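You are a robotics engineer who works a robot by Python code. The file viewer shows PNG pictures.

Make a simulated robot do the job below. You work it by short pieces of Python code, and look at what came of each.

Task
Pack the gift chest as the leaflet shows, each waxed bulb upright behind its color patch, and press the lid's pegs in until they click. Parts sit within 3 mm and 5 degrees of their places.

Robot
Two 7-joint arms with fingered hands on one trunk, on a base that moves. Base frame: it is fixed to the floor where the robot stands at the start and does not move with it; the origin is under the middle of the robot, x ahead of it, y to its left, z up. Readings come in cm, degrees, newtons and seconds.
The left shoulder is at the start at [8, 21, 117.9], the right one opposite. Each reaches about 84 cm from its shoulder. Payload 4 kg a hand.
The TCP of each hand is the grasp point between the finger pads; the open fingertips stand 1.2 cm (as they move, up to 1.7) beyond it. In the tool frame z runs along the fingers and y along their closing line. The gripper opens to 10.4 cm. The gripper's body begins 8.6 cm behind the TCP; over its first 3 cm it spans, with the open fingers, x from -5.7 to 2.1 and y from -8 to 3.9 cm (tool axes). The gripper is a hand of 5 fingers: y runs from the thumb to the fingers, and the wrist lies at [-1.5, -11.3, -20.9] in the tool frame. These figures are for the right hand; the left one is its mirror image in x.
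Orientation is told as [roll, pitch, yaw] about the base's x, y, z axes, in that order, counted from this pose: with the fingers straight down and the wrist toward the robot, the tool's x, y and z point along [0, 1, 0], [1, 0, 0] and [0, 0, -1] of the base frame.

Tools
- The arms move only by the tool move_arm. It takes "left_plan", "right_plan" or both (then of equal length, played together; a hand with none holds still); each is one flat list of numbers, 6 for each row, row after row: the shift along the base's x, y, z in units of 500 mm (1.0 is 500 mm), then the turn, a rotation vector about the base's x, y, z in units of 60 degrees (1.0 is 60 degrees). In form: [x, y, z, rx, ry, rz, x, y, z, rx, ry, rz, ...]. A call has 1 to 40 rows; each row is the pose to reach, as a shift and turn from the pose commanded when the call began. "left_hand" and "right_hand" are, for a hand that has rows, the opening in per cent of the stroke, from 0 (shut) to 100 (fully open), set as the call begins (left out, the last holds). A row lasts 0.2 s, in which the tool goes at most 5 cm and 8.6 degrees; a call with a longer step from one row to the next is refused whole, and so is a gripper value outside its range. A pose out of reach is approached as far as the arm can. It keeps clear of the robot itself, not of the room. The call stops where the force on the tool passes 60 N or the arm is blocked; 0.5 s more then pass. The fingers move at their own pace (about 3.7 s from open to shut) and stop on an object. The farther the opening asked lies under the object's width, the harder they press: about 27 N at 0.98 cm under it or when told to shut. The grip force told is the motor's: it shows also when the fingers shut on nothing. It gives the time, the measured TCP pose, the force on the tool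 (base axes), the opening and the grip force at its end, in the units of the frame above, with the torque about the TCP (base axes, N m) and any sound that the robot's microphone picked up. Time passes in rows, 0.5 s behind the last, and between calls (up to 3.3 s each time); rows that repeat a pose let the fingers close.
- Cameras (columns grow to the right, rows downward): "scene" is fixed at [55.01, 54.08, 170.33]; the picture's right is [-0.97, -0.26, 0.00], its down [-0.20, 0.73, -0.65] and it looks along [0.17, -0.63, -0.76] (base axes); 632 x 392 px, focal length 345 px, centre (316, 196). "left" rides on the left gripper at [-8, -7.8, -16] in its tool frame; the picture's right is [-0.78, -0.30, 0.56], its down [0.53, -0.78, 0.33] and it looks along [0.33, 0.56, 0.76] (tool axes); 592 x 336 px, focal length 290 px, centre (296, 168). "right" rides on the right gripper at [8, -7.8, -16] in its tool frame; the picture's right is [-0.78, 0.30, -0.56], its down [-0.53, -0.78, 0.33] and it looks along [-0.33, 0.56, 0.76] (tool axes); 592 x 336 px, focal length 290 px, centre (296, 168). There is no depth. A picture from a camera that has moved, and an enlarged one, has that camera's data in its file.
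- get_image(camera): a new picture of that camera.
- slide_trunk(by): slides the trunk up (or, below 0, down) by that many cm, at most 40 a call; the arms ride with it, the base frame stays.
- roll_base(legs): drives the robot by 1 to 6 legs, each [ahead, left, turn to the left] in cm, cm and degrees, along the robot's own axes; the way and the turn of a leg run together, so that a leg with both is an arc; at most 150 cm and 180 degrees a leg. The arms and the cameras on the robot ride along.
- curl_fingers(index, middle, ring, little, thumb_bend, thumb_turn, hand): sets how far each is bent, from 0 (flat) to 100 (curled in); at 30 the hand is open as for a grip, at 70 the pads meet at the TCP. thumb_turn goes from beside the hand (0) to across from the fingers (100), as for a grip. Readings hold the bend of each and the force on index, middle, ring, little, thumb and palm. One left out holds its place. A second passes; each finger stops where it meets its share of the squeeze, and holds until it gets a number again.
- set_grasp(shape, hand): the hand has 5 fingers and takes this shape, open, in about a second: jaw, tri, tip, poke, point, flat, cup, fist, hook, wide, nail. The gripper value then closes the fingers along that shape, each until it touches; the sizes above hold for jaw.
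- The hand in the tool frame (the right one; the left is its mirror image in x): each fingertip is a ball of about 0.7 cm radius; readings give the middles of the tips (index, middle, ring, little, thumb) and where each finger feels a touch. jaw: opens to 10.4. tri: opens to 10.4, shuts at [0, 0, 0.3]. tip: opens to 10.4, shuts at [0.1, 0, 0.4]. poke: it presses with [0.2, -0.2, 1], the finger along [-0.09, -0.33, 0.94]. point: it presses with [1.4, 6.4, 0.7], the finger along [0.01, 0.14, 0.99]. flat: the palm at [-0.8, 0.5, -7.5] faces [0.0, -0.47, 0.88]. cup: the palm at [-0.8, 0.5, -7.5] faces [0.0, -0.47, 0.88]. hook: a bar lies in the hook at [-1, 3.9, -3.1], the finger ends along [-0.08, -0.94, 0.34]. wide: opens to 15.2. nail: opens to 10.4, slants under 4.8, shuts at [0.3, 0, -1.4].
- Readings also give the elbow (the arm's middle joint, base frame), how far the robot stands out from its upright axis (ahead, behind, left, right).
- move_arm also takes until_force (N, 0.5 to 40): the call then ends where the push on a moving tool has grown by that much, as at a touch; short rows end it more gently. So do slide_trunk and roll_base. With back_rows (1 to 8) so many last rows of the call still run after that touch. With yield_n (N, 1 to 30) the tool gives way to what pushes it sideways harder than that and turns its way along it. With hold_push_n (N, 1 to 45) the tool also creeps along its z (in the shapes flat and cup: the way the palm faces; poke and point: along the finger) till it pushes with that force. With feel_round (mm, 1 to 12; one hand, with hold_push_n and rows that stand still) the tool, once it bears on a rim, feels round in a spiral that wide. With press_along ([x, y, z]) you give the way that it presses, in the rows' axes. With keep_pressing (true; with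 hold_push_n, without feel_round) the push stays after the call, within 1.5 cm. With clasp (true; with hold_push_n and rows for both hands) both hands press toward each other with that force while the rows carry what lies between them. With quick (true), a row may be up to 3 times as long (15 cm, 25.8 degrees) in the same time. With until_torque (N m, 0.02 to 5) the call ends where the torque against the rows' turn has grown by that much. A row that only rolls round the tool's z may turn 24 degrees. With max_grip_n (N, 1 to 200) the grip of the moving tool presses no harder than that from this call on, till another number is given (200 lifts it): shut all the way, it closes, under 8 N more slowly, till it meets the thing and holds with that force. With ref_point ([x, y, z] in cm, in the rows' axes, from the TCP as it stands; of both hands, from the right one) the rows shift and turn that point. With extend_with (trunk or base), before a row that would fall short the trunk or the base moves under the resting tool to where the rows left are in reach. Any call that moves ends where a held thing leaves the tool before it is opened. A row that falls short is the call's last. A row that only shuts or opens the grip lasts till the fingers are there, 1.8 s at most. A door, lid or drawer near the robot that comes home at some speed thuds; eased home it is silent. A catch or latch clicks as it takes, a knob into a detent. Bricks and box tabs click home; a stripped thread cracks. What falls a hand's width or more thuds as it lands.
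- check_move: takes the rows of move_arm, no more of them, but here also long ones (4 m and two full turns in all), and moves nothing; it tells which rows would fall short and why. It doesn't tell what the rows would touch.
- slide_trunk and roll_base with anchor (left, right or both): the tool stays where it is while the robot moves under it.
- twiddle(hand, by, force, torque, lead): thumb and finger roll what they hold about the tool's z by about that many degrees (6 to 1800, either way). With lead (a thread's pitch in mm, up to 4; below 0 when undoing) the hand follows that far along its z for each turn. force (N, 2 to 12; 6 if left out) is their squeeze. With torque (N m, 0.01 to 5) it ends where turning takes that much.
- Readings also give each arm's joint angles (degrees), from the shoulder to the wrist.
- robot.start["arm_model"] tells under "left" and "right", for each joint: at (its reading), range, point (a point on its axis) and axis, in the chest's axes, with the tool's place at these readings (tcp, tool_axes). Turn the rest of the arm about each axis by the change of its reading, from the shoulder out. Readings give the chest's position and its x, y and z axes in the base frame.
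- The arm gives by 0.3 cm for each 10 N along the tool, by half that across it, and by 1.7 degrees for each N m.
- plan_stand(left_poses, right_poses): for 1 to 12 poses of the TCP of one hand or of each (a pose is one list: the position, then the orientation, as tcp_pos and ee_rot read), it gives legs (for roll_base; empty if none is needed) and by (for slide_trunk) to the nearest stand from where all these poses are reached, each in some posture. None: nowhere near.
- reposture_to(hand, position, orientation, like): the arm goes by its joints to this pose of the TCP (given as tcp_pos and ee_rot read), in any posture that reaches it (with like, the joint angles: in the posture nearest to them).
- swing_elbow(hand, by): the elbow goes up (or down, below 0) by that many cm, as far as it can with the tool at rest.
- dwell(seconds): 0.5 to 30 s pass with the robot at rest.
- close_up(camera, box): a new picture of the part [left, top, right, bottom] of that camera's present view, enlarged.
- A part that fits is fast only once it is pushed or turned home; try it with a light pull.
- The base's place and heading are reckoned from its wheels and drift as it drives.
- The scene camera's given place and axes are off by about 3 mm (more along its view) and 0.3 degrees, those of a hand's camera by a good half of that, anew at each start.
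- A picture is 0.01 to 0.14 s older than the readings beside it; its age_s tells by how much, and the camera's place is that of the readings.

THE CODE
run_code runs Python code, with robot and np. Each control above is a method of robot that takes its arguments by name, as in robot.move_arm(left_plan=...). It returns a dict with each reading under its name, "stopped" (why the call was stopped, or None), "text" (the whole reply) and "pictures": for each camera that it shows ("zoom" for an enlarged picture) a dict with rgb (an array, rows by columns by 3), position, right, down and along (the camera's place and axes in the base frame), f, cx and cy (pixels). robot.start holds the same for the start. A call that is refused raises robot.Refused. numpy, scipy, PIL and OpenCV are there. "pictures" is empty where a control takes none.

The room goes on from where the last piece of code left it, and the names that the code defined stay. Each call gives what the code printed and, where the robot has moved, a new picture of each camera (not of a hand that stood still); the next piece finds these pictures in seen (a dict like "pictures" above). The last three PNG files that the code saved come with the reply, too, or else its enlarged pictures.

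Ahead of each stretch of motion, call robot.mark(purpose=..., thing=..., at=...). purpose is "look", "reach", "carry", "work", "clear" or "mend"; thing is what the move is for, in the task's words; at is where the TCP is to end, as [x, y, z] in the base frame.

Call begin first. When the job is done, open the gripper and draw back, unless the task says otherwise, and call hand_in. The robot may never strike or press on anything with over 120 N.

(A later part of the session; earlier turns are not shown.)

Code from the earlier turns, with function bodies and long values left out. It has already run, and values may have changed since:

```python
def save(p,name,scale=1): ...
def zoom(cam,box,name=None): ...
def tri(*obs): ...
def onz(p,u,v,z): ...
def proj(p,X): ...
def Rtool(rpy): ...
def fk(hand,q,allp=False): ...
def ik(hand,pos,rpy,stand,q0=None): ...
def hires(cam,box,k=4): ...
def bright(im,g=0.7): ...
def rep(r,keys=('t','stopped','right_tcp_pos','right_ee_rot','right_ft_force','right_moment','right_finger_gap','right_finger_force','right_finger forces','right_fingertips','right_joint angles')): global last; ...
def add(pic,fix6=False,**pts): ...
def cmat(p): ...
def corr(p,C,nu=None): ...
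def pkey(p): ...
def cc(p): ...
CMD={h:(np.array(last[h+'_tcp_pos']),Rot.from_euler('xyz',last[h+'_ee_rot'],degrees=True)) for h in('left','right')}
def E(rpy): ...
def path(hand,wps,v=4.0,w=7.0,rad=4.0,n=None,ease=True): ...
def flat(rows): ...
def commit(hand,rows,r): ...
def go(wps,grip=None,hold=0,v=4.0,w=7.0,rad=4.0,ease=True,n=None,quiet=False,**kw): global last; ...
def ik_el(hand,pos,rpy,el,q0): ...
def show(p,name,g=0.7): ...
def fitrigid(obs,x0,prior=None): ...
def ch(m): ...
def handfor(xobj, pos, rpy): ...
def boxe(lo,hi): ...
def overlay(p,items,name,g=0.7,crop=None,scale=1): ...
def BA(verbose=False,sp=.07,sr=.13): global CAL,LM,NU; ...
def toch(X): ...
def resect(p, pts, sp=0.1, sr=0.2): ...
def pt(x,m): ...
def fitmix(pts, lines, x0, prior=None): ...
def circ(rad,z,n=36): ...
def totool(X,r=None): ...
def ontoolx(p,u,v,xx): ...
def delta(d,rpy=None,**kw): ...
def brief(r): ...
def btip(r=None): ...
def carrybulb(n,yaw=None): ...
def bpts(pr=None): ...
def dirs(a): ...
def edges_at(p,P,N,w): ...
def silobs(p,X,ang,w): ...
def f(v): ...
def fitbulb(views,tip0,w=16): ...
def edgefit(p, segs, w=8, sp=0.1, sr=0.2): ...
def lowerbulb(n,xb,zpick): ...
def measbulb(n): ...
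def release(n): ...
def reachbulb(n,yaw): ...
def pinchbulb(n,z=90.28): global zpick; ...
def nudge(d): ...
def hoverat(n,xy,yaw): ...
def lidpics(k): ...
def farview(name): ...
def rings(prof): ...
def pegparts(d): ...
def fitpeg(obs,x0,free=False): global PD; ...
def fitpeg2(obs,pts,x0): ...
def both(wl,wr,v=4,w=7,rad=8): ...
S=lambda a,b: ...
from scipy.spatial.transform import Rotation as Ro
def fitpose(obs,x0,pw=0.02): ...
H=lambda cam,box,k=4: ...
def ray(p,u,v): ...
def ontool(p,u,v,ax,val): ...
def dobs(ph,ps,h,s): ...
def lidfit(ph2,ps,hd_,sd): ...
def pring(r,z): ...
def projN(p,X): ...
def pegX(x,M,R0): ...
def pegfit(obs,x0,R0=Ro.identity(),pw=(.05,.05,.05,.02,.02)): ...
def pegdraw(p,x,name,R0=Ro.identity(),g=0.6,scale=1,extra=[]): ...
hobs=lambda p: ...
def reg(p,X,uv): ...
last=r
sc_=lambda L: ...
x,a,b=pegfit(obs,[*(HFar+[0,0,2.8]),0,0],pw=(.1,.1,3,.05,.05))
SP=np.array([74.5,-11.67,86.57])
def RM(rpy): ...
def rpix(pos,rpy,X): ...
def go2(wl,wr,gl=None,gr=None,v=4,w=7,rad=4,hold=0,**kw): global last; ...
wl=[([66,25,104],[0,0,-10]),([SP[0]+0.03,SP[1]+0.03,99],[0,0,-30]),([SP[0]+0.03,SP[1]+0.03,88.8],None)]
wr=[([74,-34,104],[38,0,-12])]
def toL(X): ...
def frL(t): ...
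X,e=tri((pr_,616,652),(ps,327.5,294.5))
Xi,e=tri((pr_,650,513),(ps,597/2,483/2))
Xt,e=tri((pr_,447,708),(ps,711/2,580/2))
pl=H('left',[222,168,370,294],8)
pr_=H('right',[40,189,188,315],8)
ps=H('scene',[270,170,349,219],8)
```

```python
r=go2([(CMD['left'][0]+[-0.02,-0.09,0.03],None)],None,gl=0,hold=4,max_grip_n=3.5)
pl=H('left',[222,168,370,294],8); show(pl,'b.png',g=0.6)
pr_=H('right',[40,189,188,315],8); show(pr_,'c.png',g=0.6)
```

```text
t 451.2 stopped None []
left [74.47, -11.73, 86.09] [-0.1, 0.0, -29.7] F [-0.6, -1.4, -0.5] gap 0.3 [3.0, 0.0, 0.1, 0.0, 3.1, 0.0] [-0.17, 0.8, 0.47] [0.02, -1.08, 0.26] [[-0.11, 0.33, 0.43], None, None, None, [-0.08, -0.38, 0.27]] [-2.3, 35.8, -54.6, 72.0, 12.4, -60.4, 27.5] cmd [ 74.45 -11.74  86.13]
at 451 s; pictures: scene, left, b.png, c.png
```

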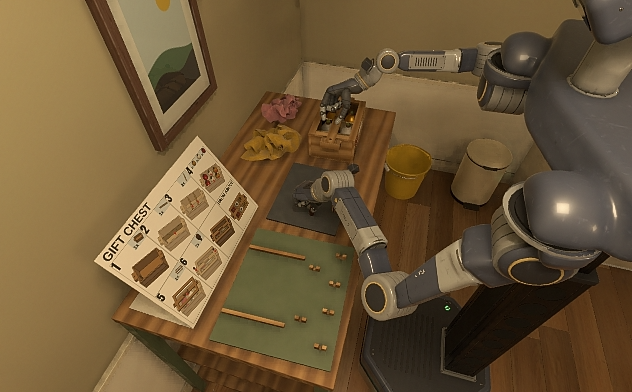

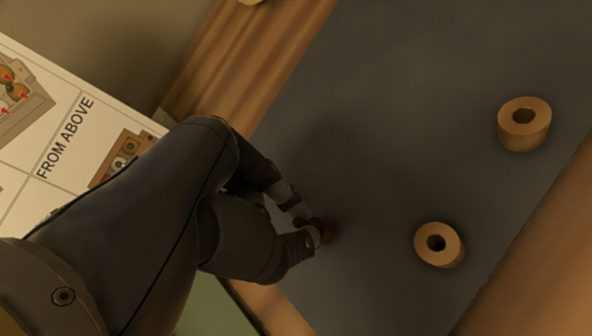

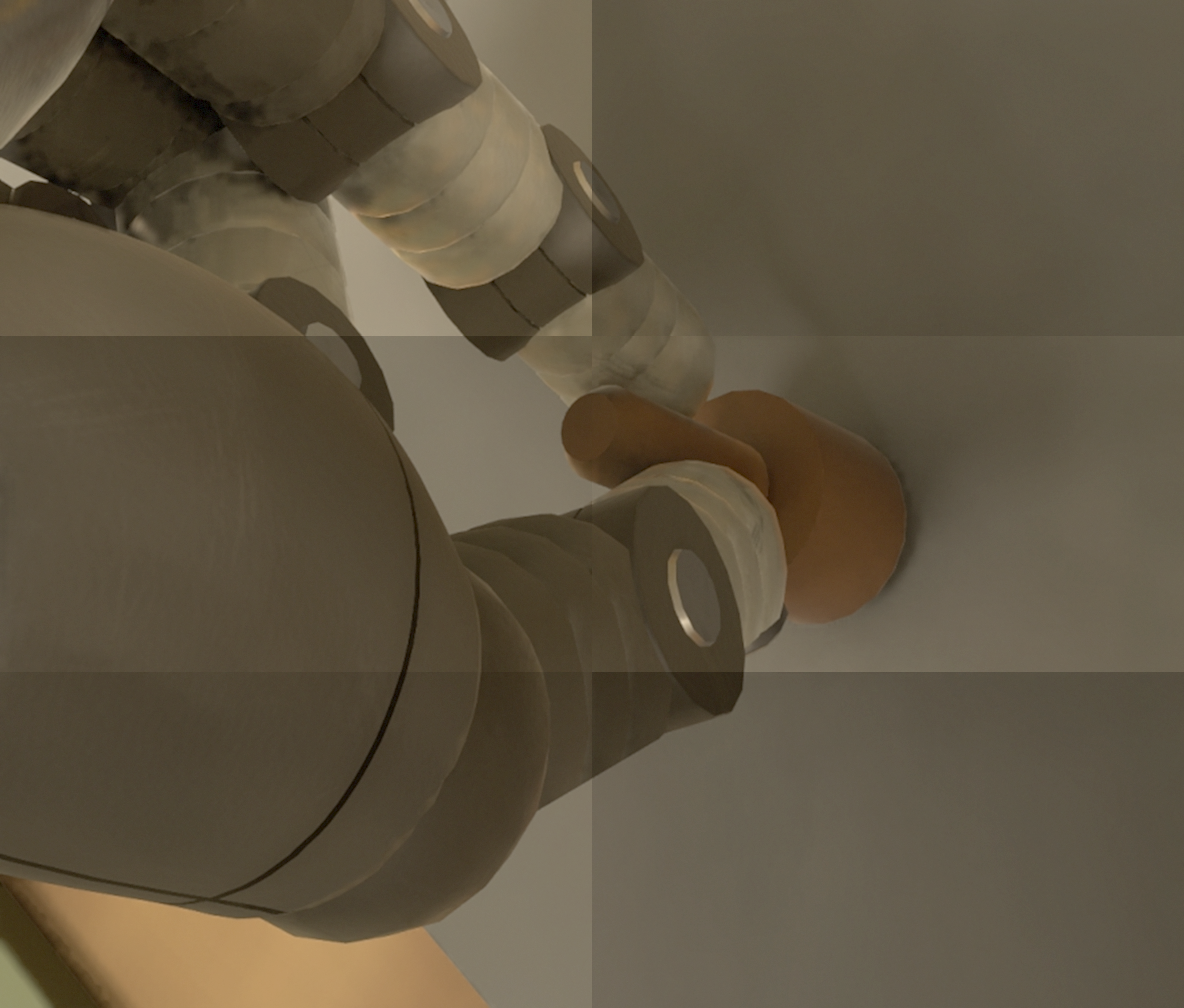

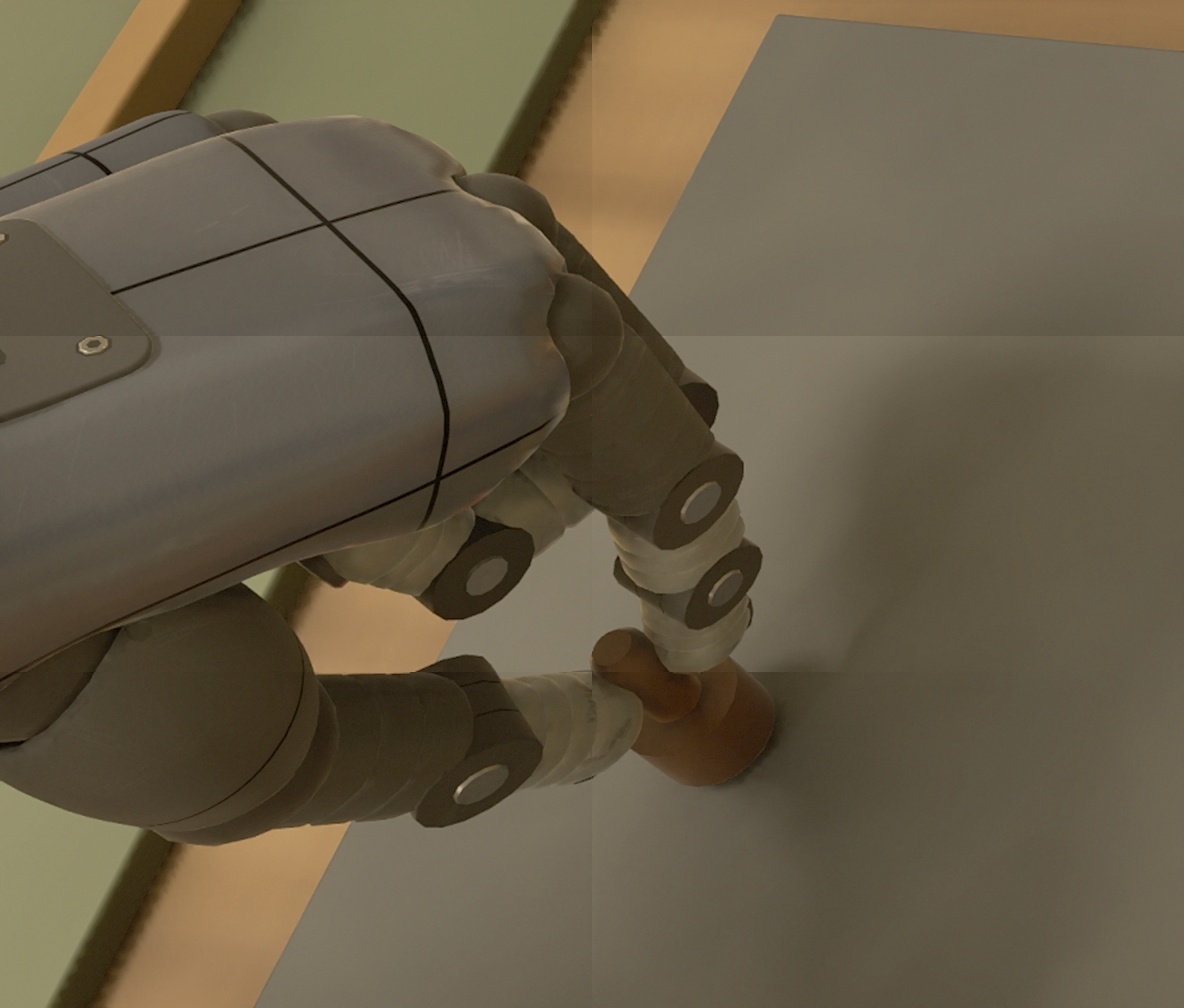

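```python
robot.mark(purpose="mend", thing="peg", at=[73,-9,104])
c=CMD['left'][0].copy()
wl=[(c+[0,0,5],None),([73,-9,104],[-90,0,0])]
wr=[([72.8,-16.5,104],[90,0,-3])]
go2(wl,wr,v=3,w=6,rad=2,check=True)
r=go2(wl,wr,gr=28,v=3,w=6,rad=2)
pl=H('left',[222,168,370,294],8); show(pl,'b.png',g=0.6)
pr_=H('right',[222,168,370,294],8); show(pr_,'c.png',g=0.6)
uv=projN(cc(dict(robot.get_image(camera='scene')['pictures']['scene'],cam='scene')),np.array([[73,-12,104.]]))[0]; print(uv)
bx=[int(uv[0])-40,int(uv[1])-25]; HB=bx+[bx[0]+79,bx[1]+49]
ps=H('scene',HB,8); overlay(ps,[],'a.png',scale=2)
```

```text
20 every row is in reach
left fingertips at the last pose, as now bent (base frame): [[73.7, -9.6, 104.1], [72.5, -3.7, 103.1], [72.3, -3.0, 101.6], [72.2, -2.4, 100.4], [71.8, -9.4, 104.0]]
right fingertips at the last pose, as now bent (base frame): [[75.0, -16.3, 104.2], [72.1, -21.2, 103.2], [71.8, -22.0, 101.6], [71.6, -22.7, 100.4], [70.5, -16.1, 104.1]]
t 456.2 stopped None []
left [72.91, -9.16, 104.04] [-90.2, 0.1, -0.1] F [0.8, -0.1, -0.1] gap 0.35 [3.4, 0.0, 0.0, 0.0, 3.4, 0.0] [-0.08, 0.79, 0.4] [0.02, -1.08, 0.26] [[-0.07, 0.34, 0.39], None, None, None, [-0.09, -0.49, 0.27]] [16.5, 6.7, -32.8, 89.1, 87.6, -36.7, 7.5] cmd [ 73.  -9. 104.]
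right [72.83, -16.56, 104.13] [89.8, 0.1, -3.2] F [0.2, 0.3, -0.6] gap 3.08 [0.0, 0.0, 0.0, 0.0, 0.0, 0.0] [-0.01, 2.19, 0.38] [-0.06, -2.14, 0.39] None [87.1, 32.2, -91.5, 87.3, 124.6, -47.3, -3.9] cmd [ 72.8 -16.5 104. ]
[315.69283095 166.73198299]
at 456 s; pictures: scene, right, left, b.png, c.png, a.png
```

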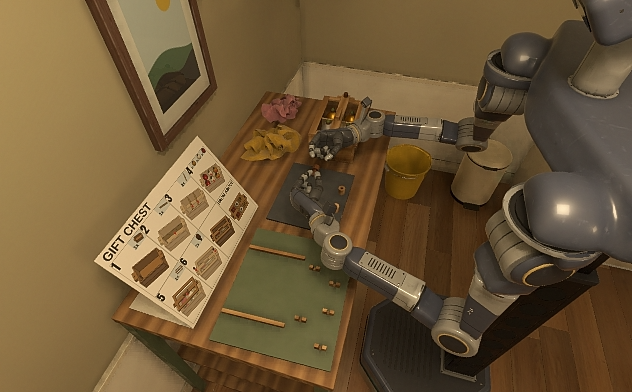

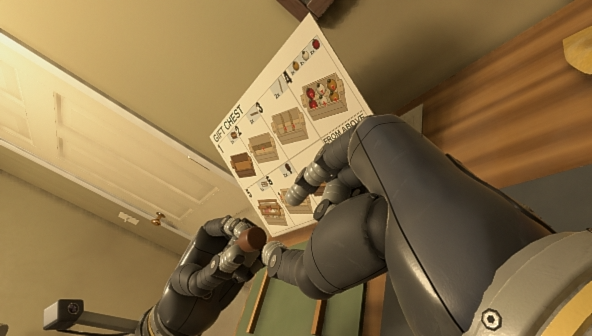

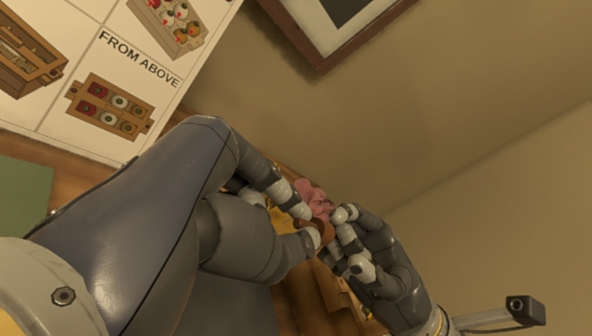

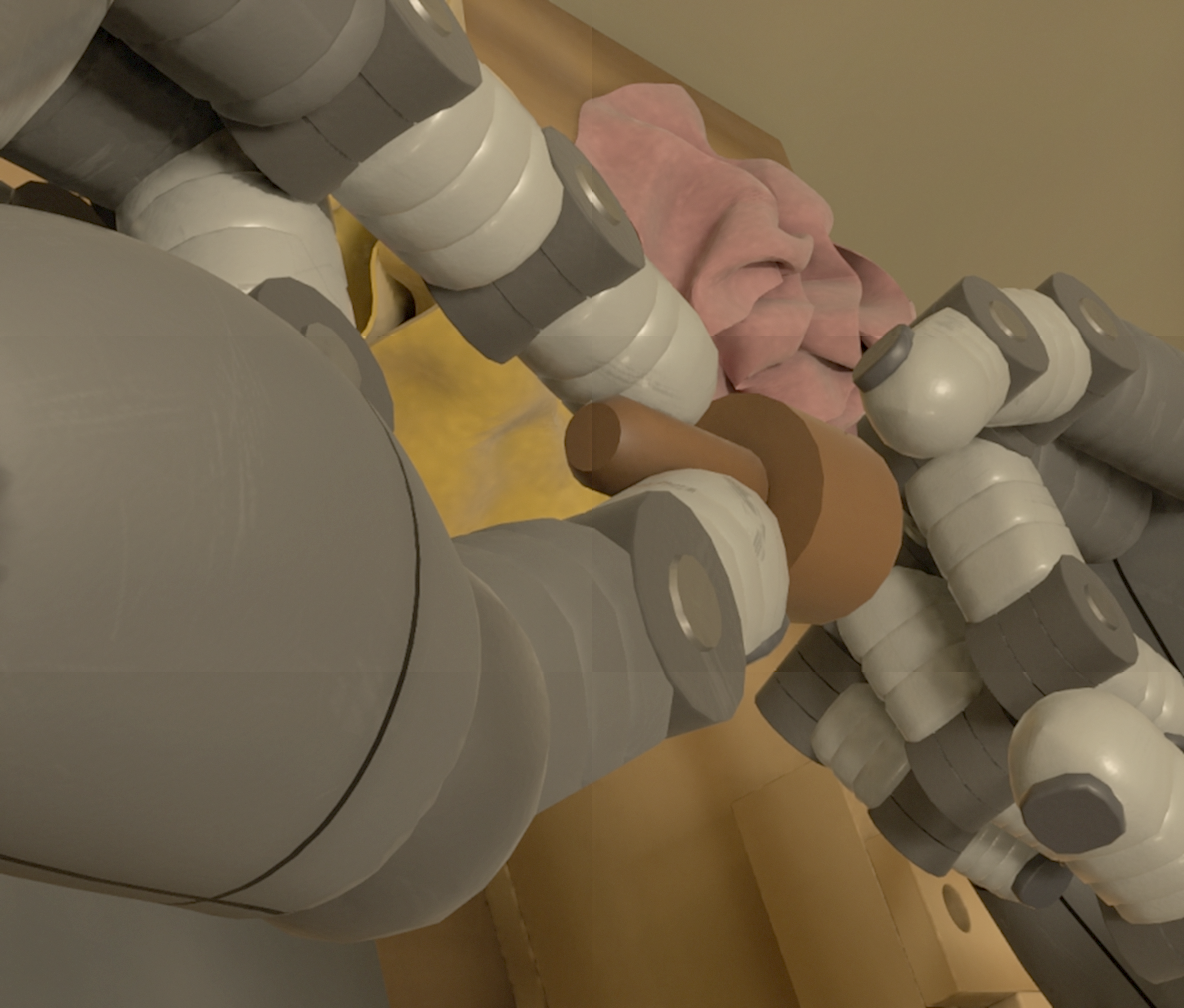

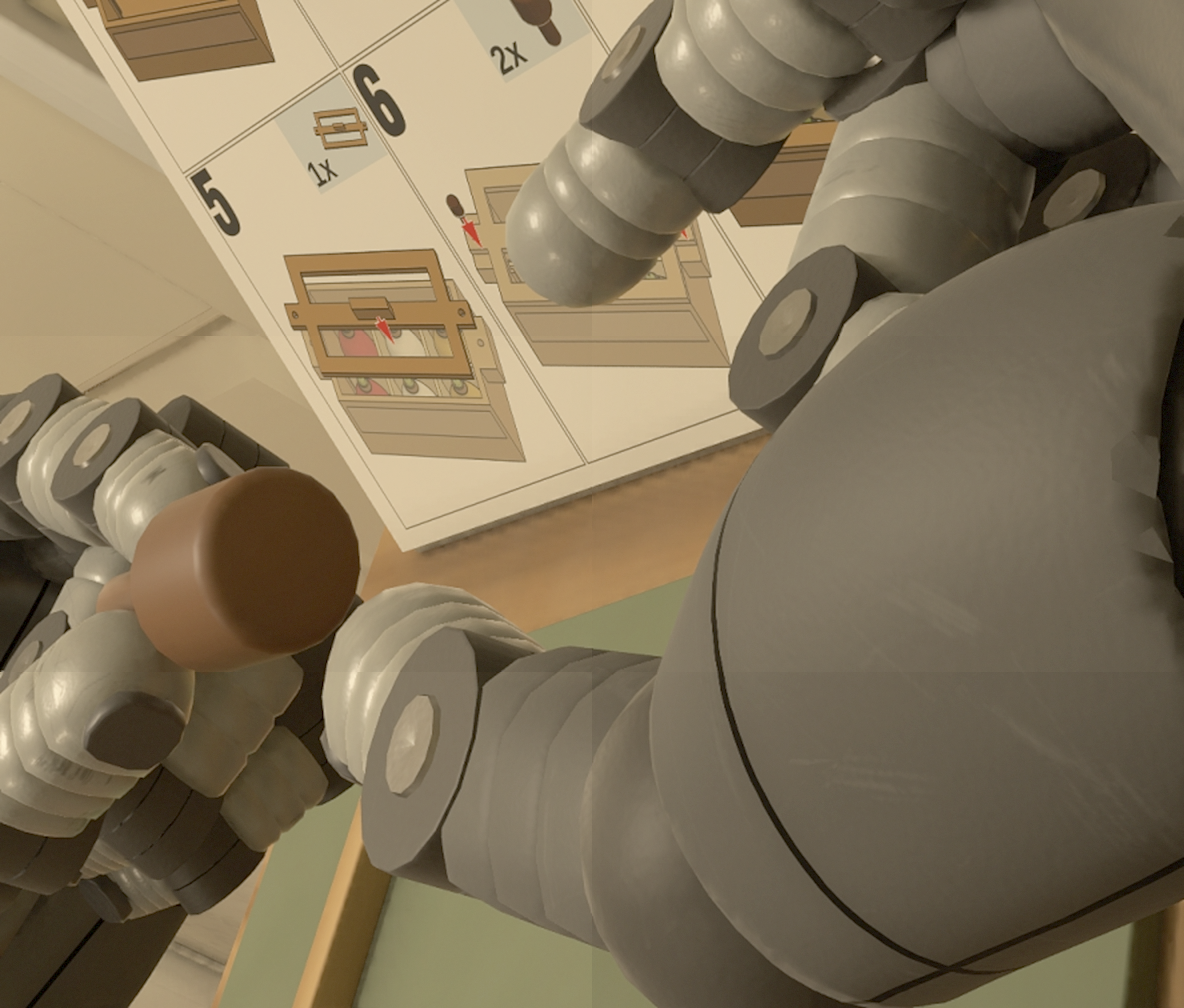

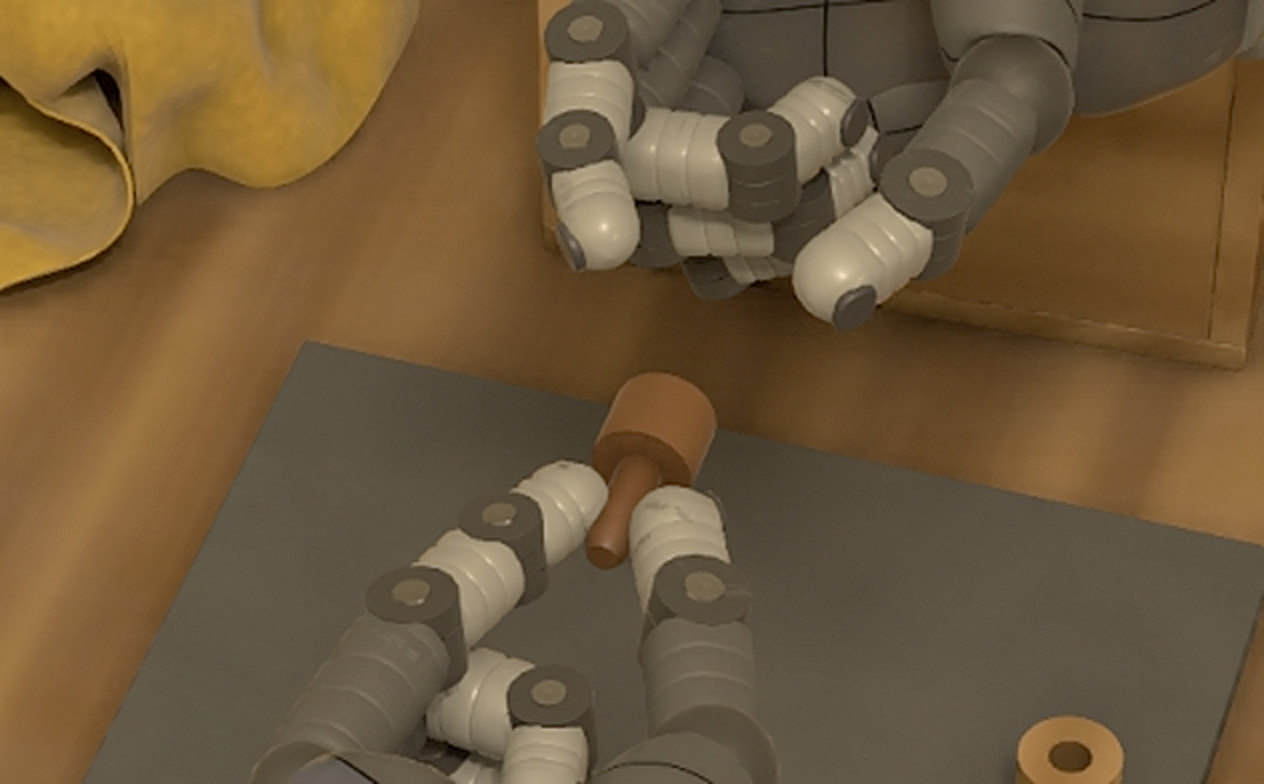

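```python
def frR(t): return np.array(last['right_tcp_pos'])+RM(last['right_ee_rot'])@np.array(t)
tipsR=np.array([frR([0.03,2.15,.38]),frR([0.02,-2.25,.31])])
print('scene',2*projN(ps,tipsR),'left',projN(pl,tipsR),'right',projN(pr_,tipsR))
print('left tips in right cam',projN(pr_,np.array([frL([-.08,.8,.42]),frL([0,-1.06,.28])])))
pl2=dict(pl); pl2['cx']+=23; pl2['cy']-=20
R0=Ro.from_euler('x',90,degrees=True)
h2=lambda L:[(u/2,v/2) for u,v in L]
obs=[(pr_,'h',[(275,466),(325,484),(353,525),(360,570),(345,620),(300,652),(210,670),(160,652),(130,585),(143,532),(200,491)],.5),
(ps,'h',h2([(660,372),(620,392),(597,440),(705,455),(717,420)]),1),(ps,'s',h2([(586,545),(605,570),(628,555),(609,490)]),1),
(pl2,'h',[(745,392),(810,417),(870,448),(902,515),(885,580),(820,624)],.25),(pl2,'t',[(565,440),(590,402),(621,435),(595,473)],.25)]
x,a,b=pegfit(obs,[*frL([0,-.3,3.4]),0,0],R0)
print('top in R',totool(a),'in L',toL(a),'tip in L',toL(b))
ax=(b-a)/np.linalg.norm(b-a); print(ax)
pegdraw(pr_,x,'c.png',R0); pegdraw(ps,x,'a.png',R0,scale=2)
```

```text
scene [[605.55029363 221.78313445]
 [843.4640853  272.09360435]] left [[ 920.48452471  391.44622926]
 [1077.89156372  770.95793264]] right [[610.93272932 232.15784762]
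 [454.0549326  698.18076269]]
left tips in right cam [[214.42138807 521.3042736 ]
 [149.22603246 689.47430744]]
Traceback (most recent call last):
  File "code180", line 11, in <module>
    x,a,b=pegfit(obs,[*frL([0,-.3,3.4]),0,0],R0)
                       ~~~^^^^^^^^^^^^^
  File "code176", line 2, in frL
    def frL(t): return np.array(last['left_tcp_pos'])+RM(last['left_ee_rot'])@np.array(t)
                                                      ~~^^^^^^^^^^^^^^^^^^^^^
  File "code174", line 2, in RM
    R=Rtool(rpy); return R.as_matrix() if hasattr(R,'as_matrix') else R
  File "code11", line 6, in Rtool
    def Rtool(rpy): return Rot.from_euler('xyz',rpy,degrees=True).as_matrix()@R0
                           ~~~~~~~~~~~~~~~~~~~~~~~~~~~~~~~~~~~~~~~~~~~~~~~~~~^~~
ValueError: matmul: Input operand 1 does not have enough dimensions (has 0, gufunc core with signature (n?,k),(k,m?)->(n?,m?) requires 1)
at 456 s; pictures: none, as the robot has not moved
```

```python
R0=np.array([[0,1,0],[1,0,0],[0,0,-1.]]); RP=Ro.from_euler('x',90,degrees=True)
print(RM([0,0,0]))
x,a,b=pegfit(obs,[*frL([0,-.3,3.4]),0,0],RP)
print('top in R',totool(a),'in L',toL(a),'tip in L',toL(b))
ax=(b-a)/np.linalg.norm(b-a); print(ax)
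pegdraw(pr_,x,'c.png',RP); pegdraw(ps,x,'a.png',RP,scale=2)
for nm,o in dict(Rindex=[(pr_,583,229),(ps,603/2,234/2),(pl2,928,394)],Rthumb=[(ps,832/2,282/2),(pl2,1092,770)],Lthumb=[(pr_,112,688),(ps,672/2,525/2)]).items():
    X,e=tri(*o); print(nm,X,totool(X),toL(X),e)
```

```text
[[ 0.  1.  0.]
 [ 1.  0.  0.]
 [ 0.  0. -1.]]
res [ 1.9  0.3 -2.2 -3.2 -2.  -1.9 -6.1 -2.9 -0.1  2.4  3.4 -2.1 -0.6  1.3
 -0.6 -0.4  2.2 -0.3 -4.1  1.3 -7.9 -8.9 -8.5 -3.2  2.2  7.7  1.4 -4.1
  0.7  5.4] sd [0.01 0.02 0.02 0.53 0.38]
top [ 72.68 -12.15 104.19] tip [ 72.71  -8.23 104.14] tilt [-0.8 -0.3]
top in R [ 0.08 -0.39  4.4 ] in L [-0.14 -0.22  2.99] tip in L [-0.1  -0.21 -0.93]
[ 0.00551594  0.9998849  -0.01413346]
Rindex [ 74.92 -16.03 104.13] [0.01 2.06 0.65] [-0.07  2.02  6.87] [0.2, 0.05, 0.23]
Rthumb [ 70.62 -16.03 104.01] [-0.12 -2.24  0.41] [ 0.06 -2.28  6.87] [0.16, 0.16]
Lthumb [ 71.83  -9.12 104.32] [ 0.21 -1.41  7.37] [-0.28 -1.08 -0.04] [0.03, 0.03]
at 456 s; pictures: c.png, a.png
```

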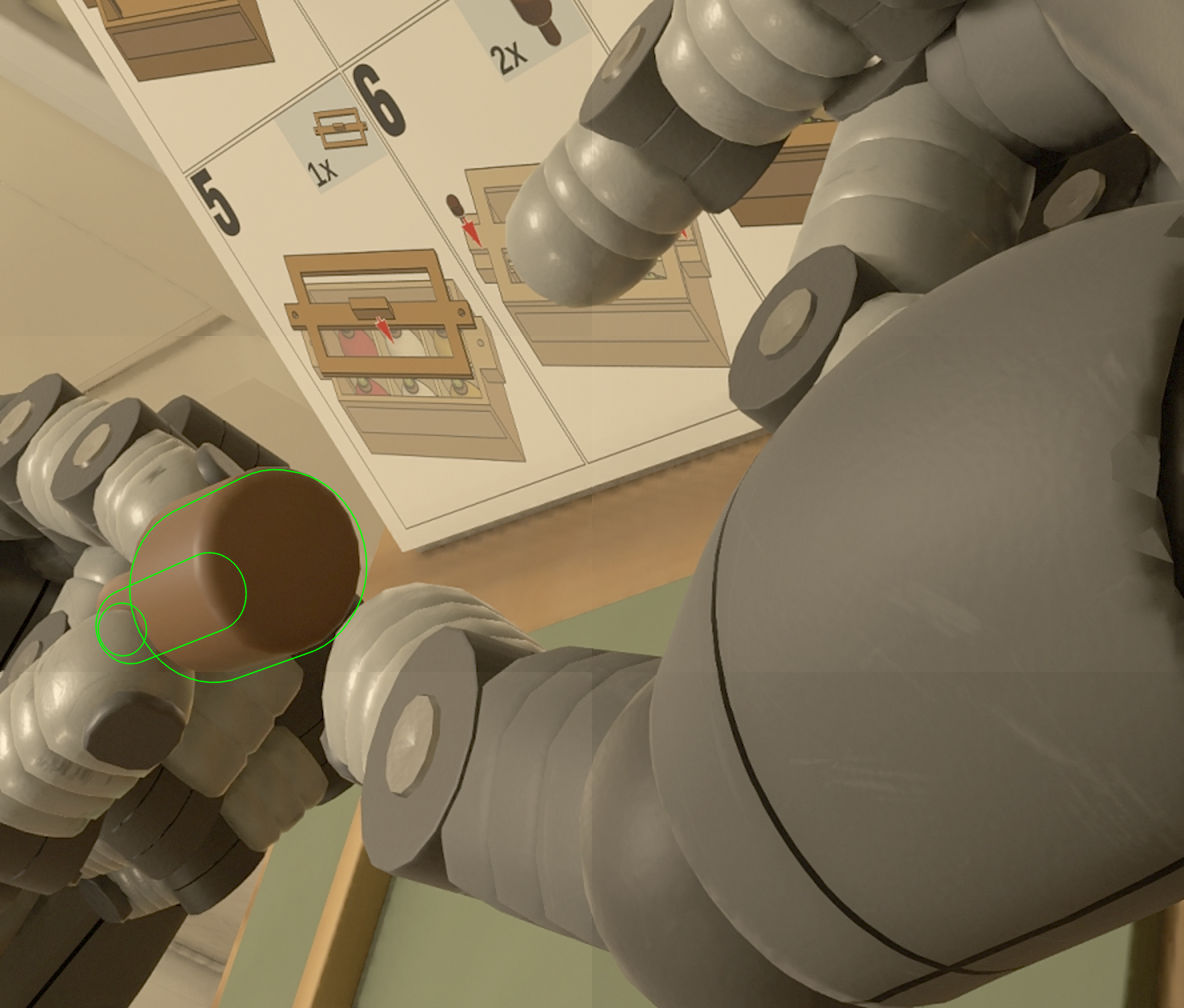

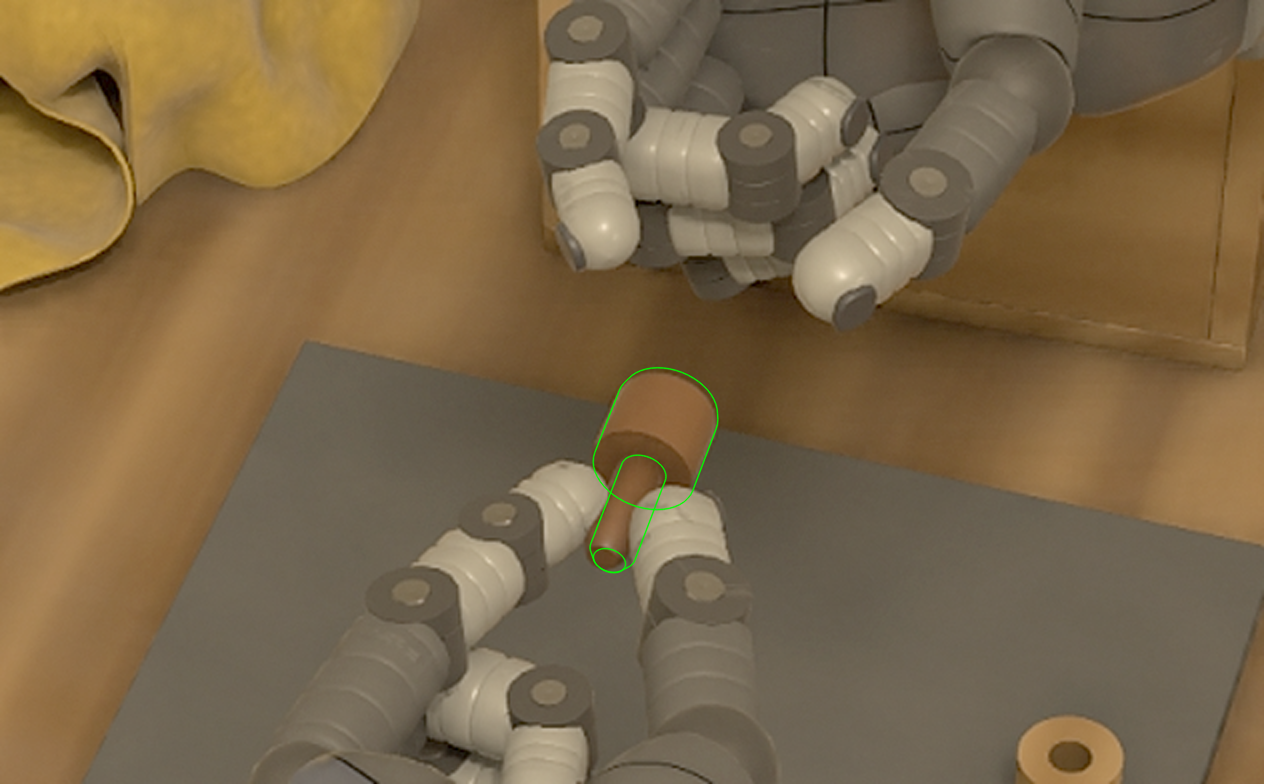

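```python
robot.mark(purpose="mend", thing="peg", at=[72.66,-12.2,104.0])
wr=[([72.66,-12.2,103.97],None)]
go2(None,wr,v=1.2,check=True)
r=go2(None,wr,v=1.2)
pl=H('left',[222,168,370,294],8); show(pl,'b.png',g=0.6)
pr_=H('right',[222,168,370,294],8); show(pr_,'c.png',g=0.6)
ps=H('scene',HB,8); overlay(ps,[],'a.png',scale=2)
print(r['left_tcp_pos'],r['left_finger forces'])
```

```text
6 every row is in reach
right fingertips at the last pose, as now bent (base frame): [[74.8, -12.0, 104.1], [72.0, -16.9, 103.2], [71.6, -17.7, 101.6], [71.5, -18.4, 100.5], [70.4, -11.8, 104.1]]
t 457.9 stopped None []
right [72.64, -12.16, 103.96] [89.8, 0.1, -3.2] F [-0.4, -0.3, -0.1] gap 3.08 [0.1, 0.0, 0.0, 0.0, 0.0, 0.0] [-0.01, 2.19, 0.38] [-0.06, -2.14, 0.39] None [85.9, 29.4, -95.4, 90.5, 121.3, -40.9, -3.1] cmd [ 72.66 -12.2  103.97]
[72.91, -9.15, 104.03] [3.3, 0.0, 0.1, 0.1, 3.4, 0.0]
at 458 s; pictures: scene, right, b.png, c.png, a.png
```

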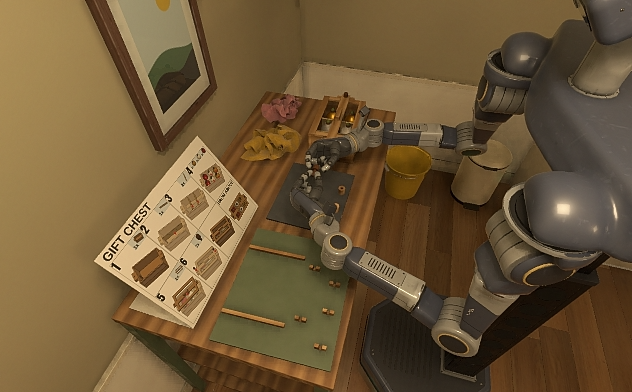

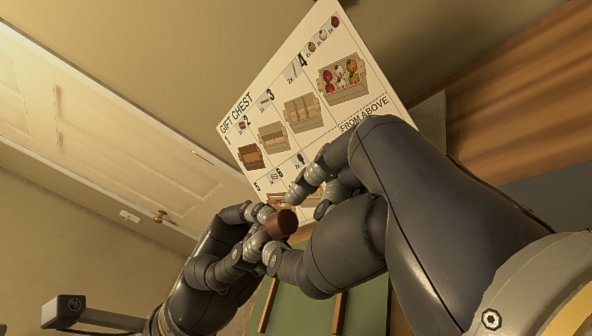

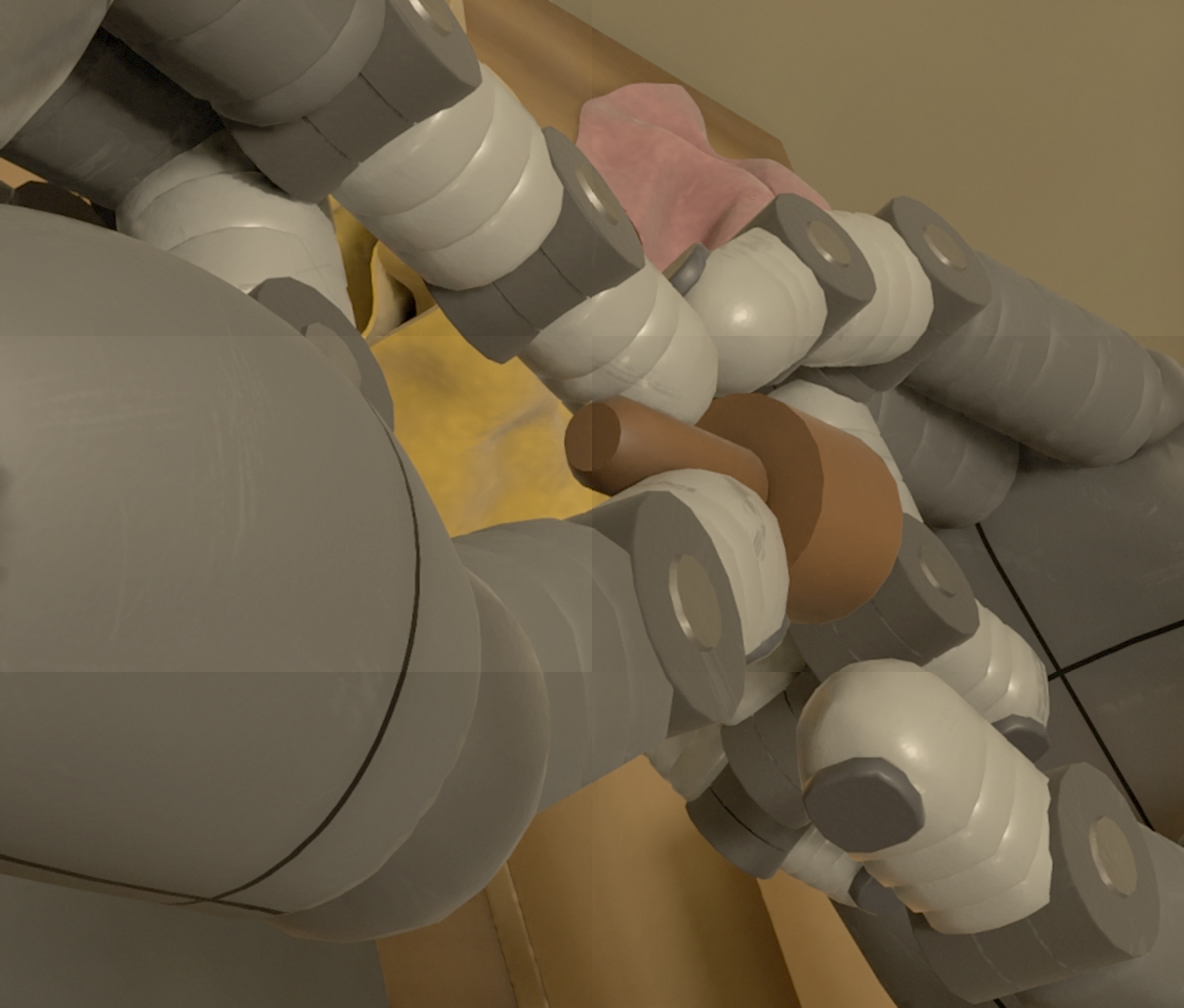

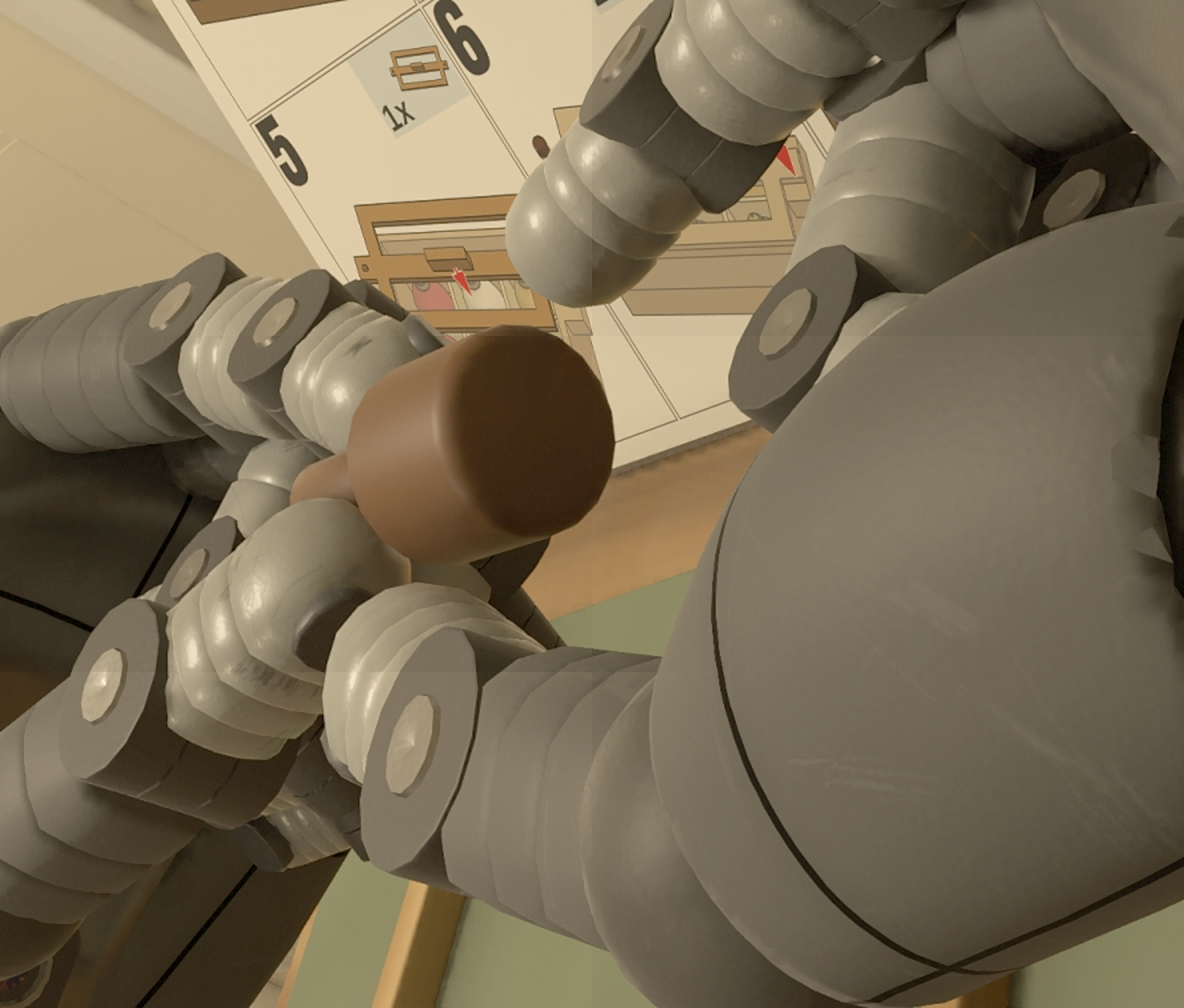

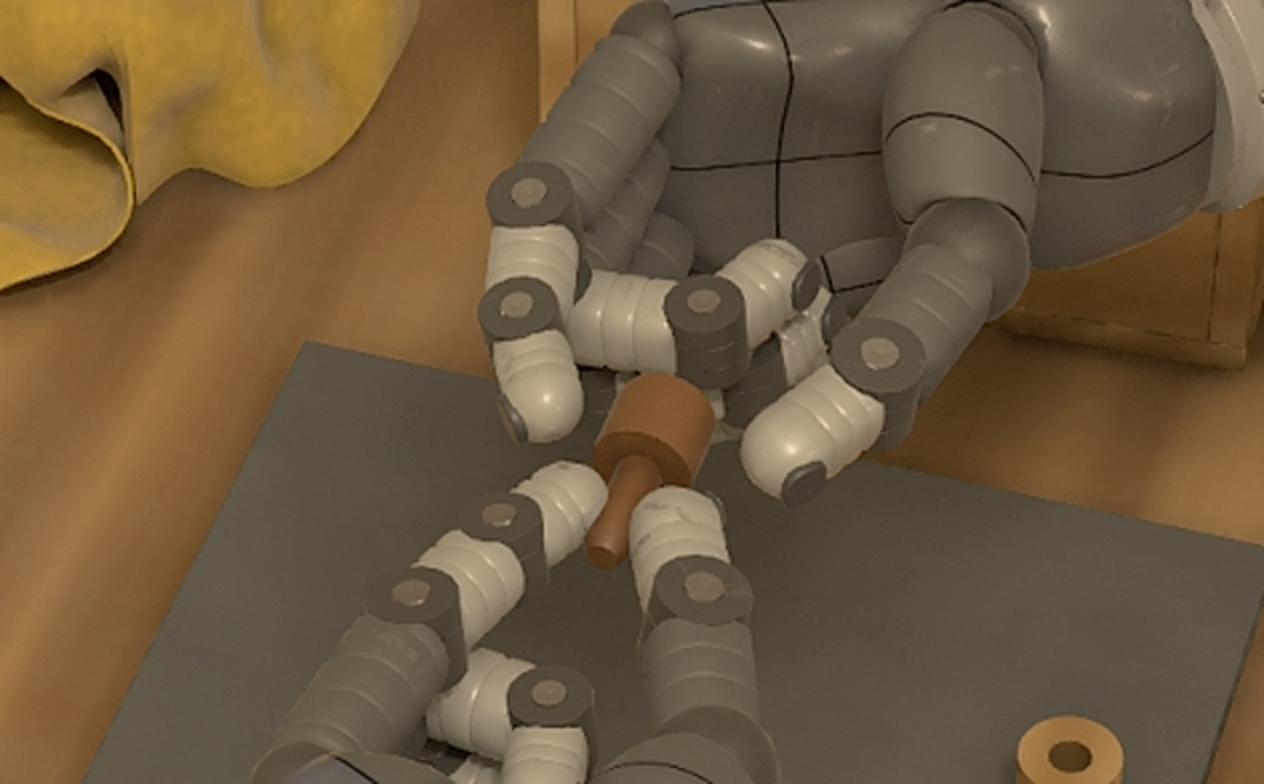

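```python
r=go2(None,[(CMD['right'][0]+[0.05,0.35,0.0],None)],gr=23,v=0.5)
pr_=H('right',[222,168,370,294],8); show(pr_,'c.png',g=0.6)
ps=H('scene',HB,8); overlay(ps,[],'a.png',scale=2)
```

```text
t 459.5 stopped None []
right [72.68, -11.86, 104.09] [89.8, 0.1, -3.2] F [0.1, 0.2, -0.4] gap 2.3 [0.1, 0.0, 0.0, 0.1, 0.1, 0.0] [-0.01, 1.95, 0.4] [-0.01, -2.04, 0.31] None [85.9, 29.2, -95.7, 90.7, 121.0, -40.6, -3.0] cmd [ 72.71 -11.85 103.97]
at 460 s; pictures: scene, right, c.png, a.png
```

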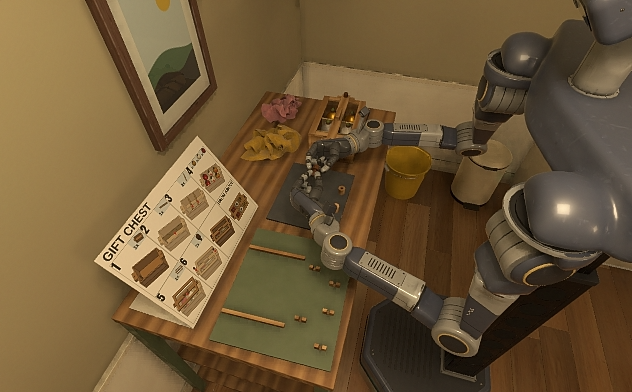

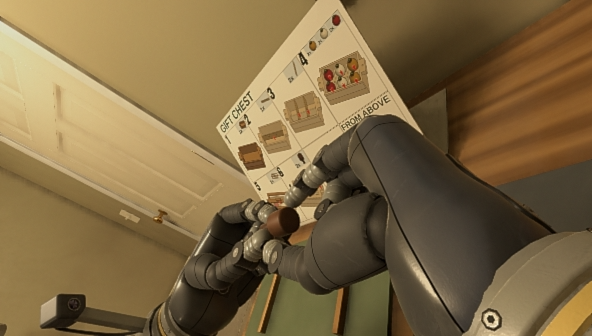

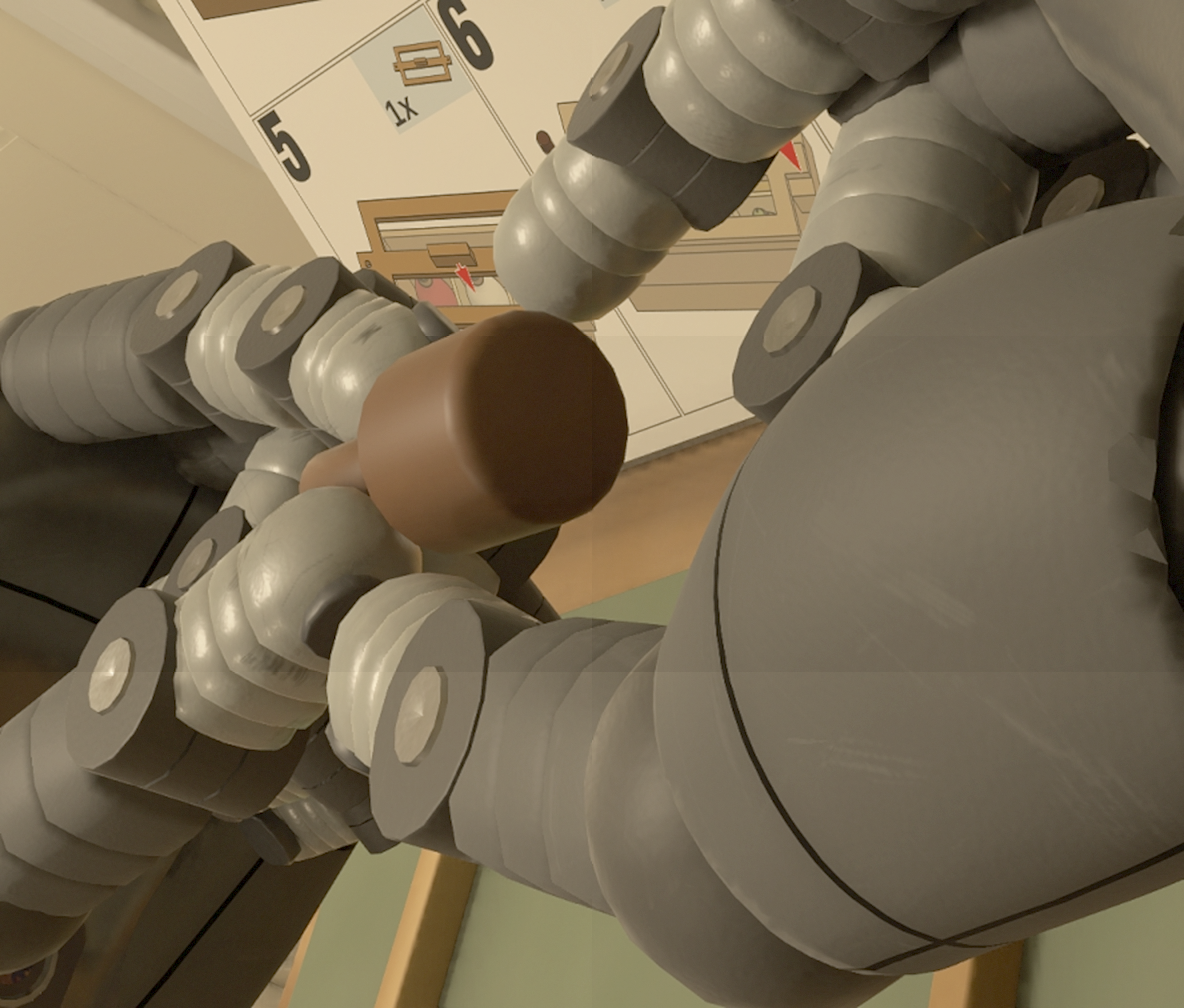

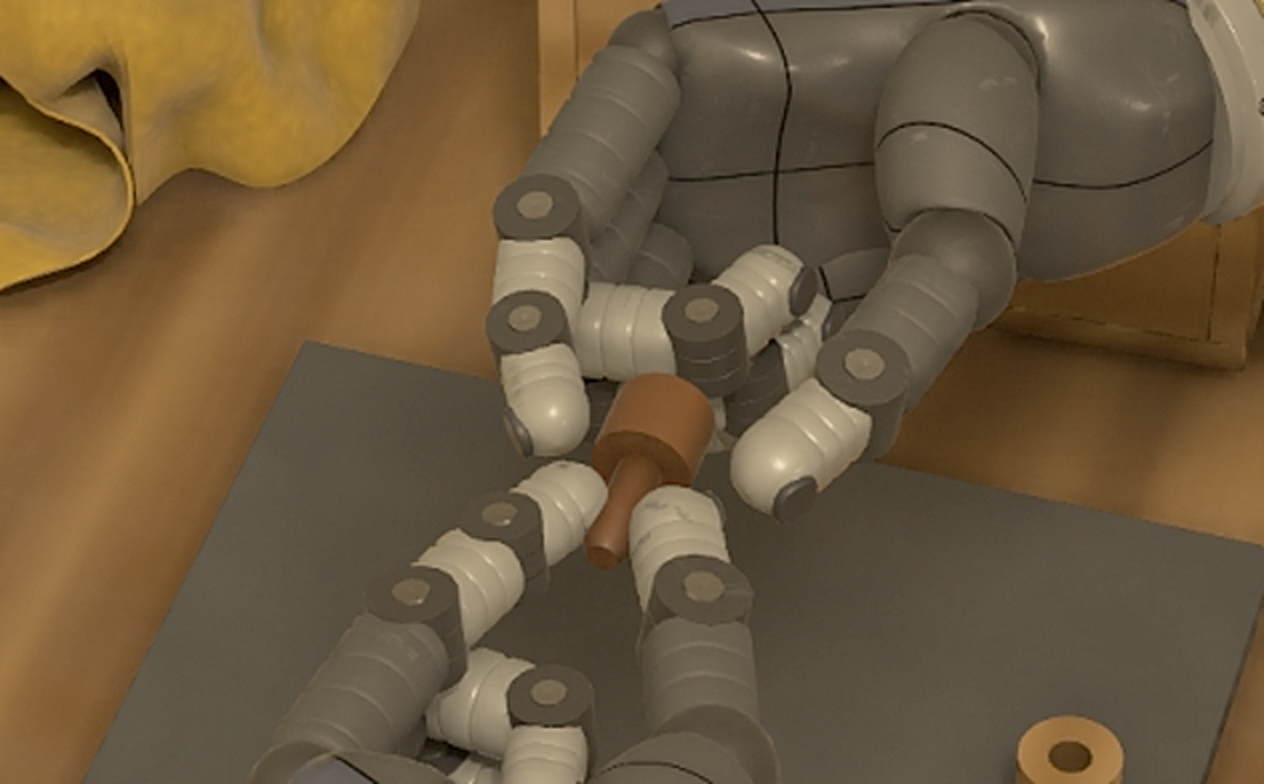

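```python
r=go2(None,[(CMD['right'][0]+[0.14,0,0.04],None)],gr=0,hold=4,max_grip_n=5)
pr_=H('right',[222,168,370,294],8); show(pr_,'c.png',g=0.6)
ps=H('scene',HB,8); overlay(ps,[],'a.png',scale=2)
print(r['left_finger forces'],r['left_ft_force'])
```

```text
t 461.0 stopped None []
right [72.78, -11.84, 104.05] [89.8, 0.1, -3.2] F [-1.0, 0.7, -0.1] gap 1.09 [5.1, 0.1, 0.1, 0.1, 5.7, 0.1] [-0.03, 1.28, 0.43] [-0.02, -1.47, 0.23] [[0.09, 0.88, 0.35], None, None, None, [0.01, -0.93, 0.46]] [85.1, 29.3, -95.1, 90.5, 121.0, -40.4, -2.9] cmd [ 72.85 -11.85 104.01]
[3.6, 0.1, 0.0, 0.1, 3.1, 0.0] [0.3, -0.1, -0.6]
at 461 s; pictures: scene, right, c.png, a.png
```

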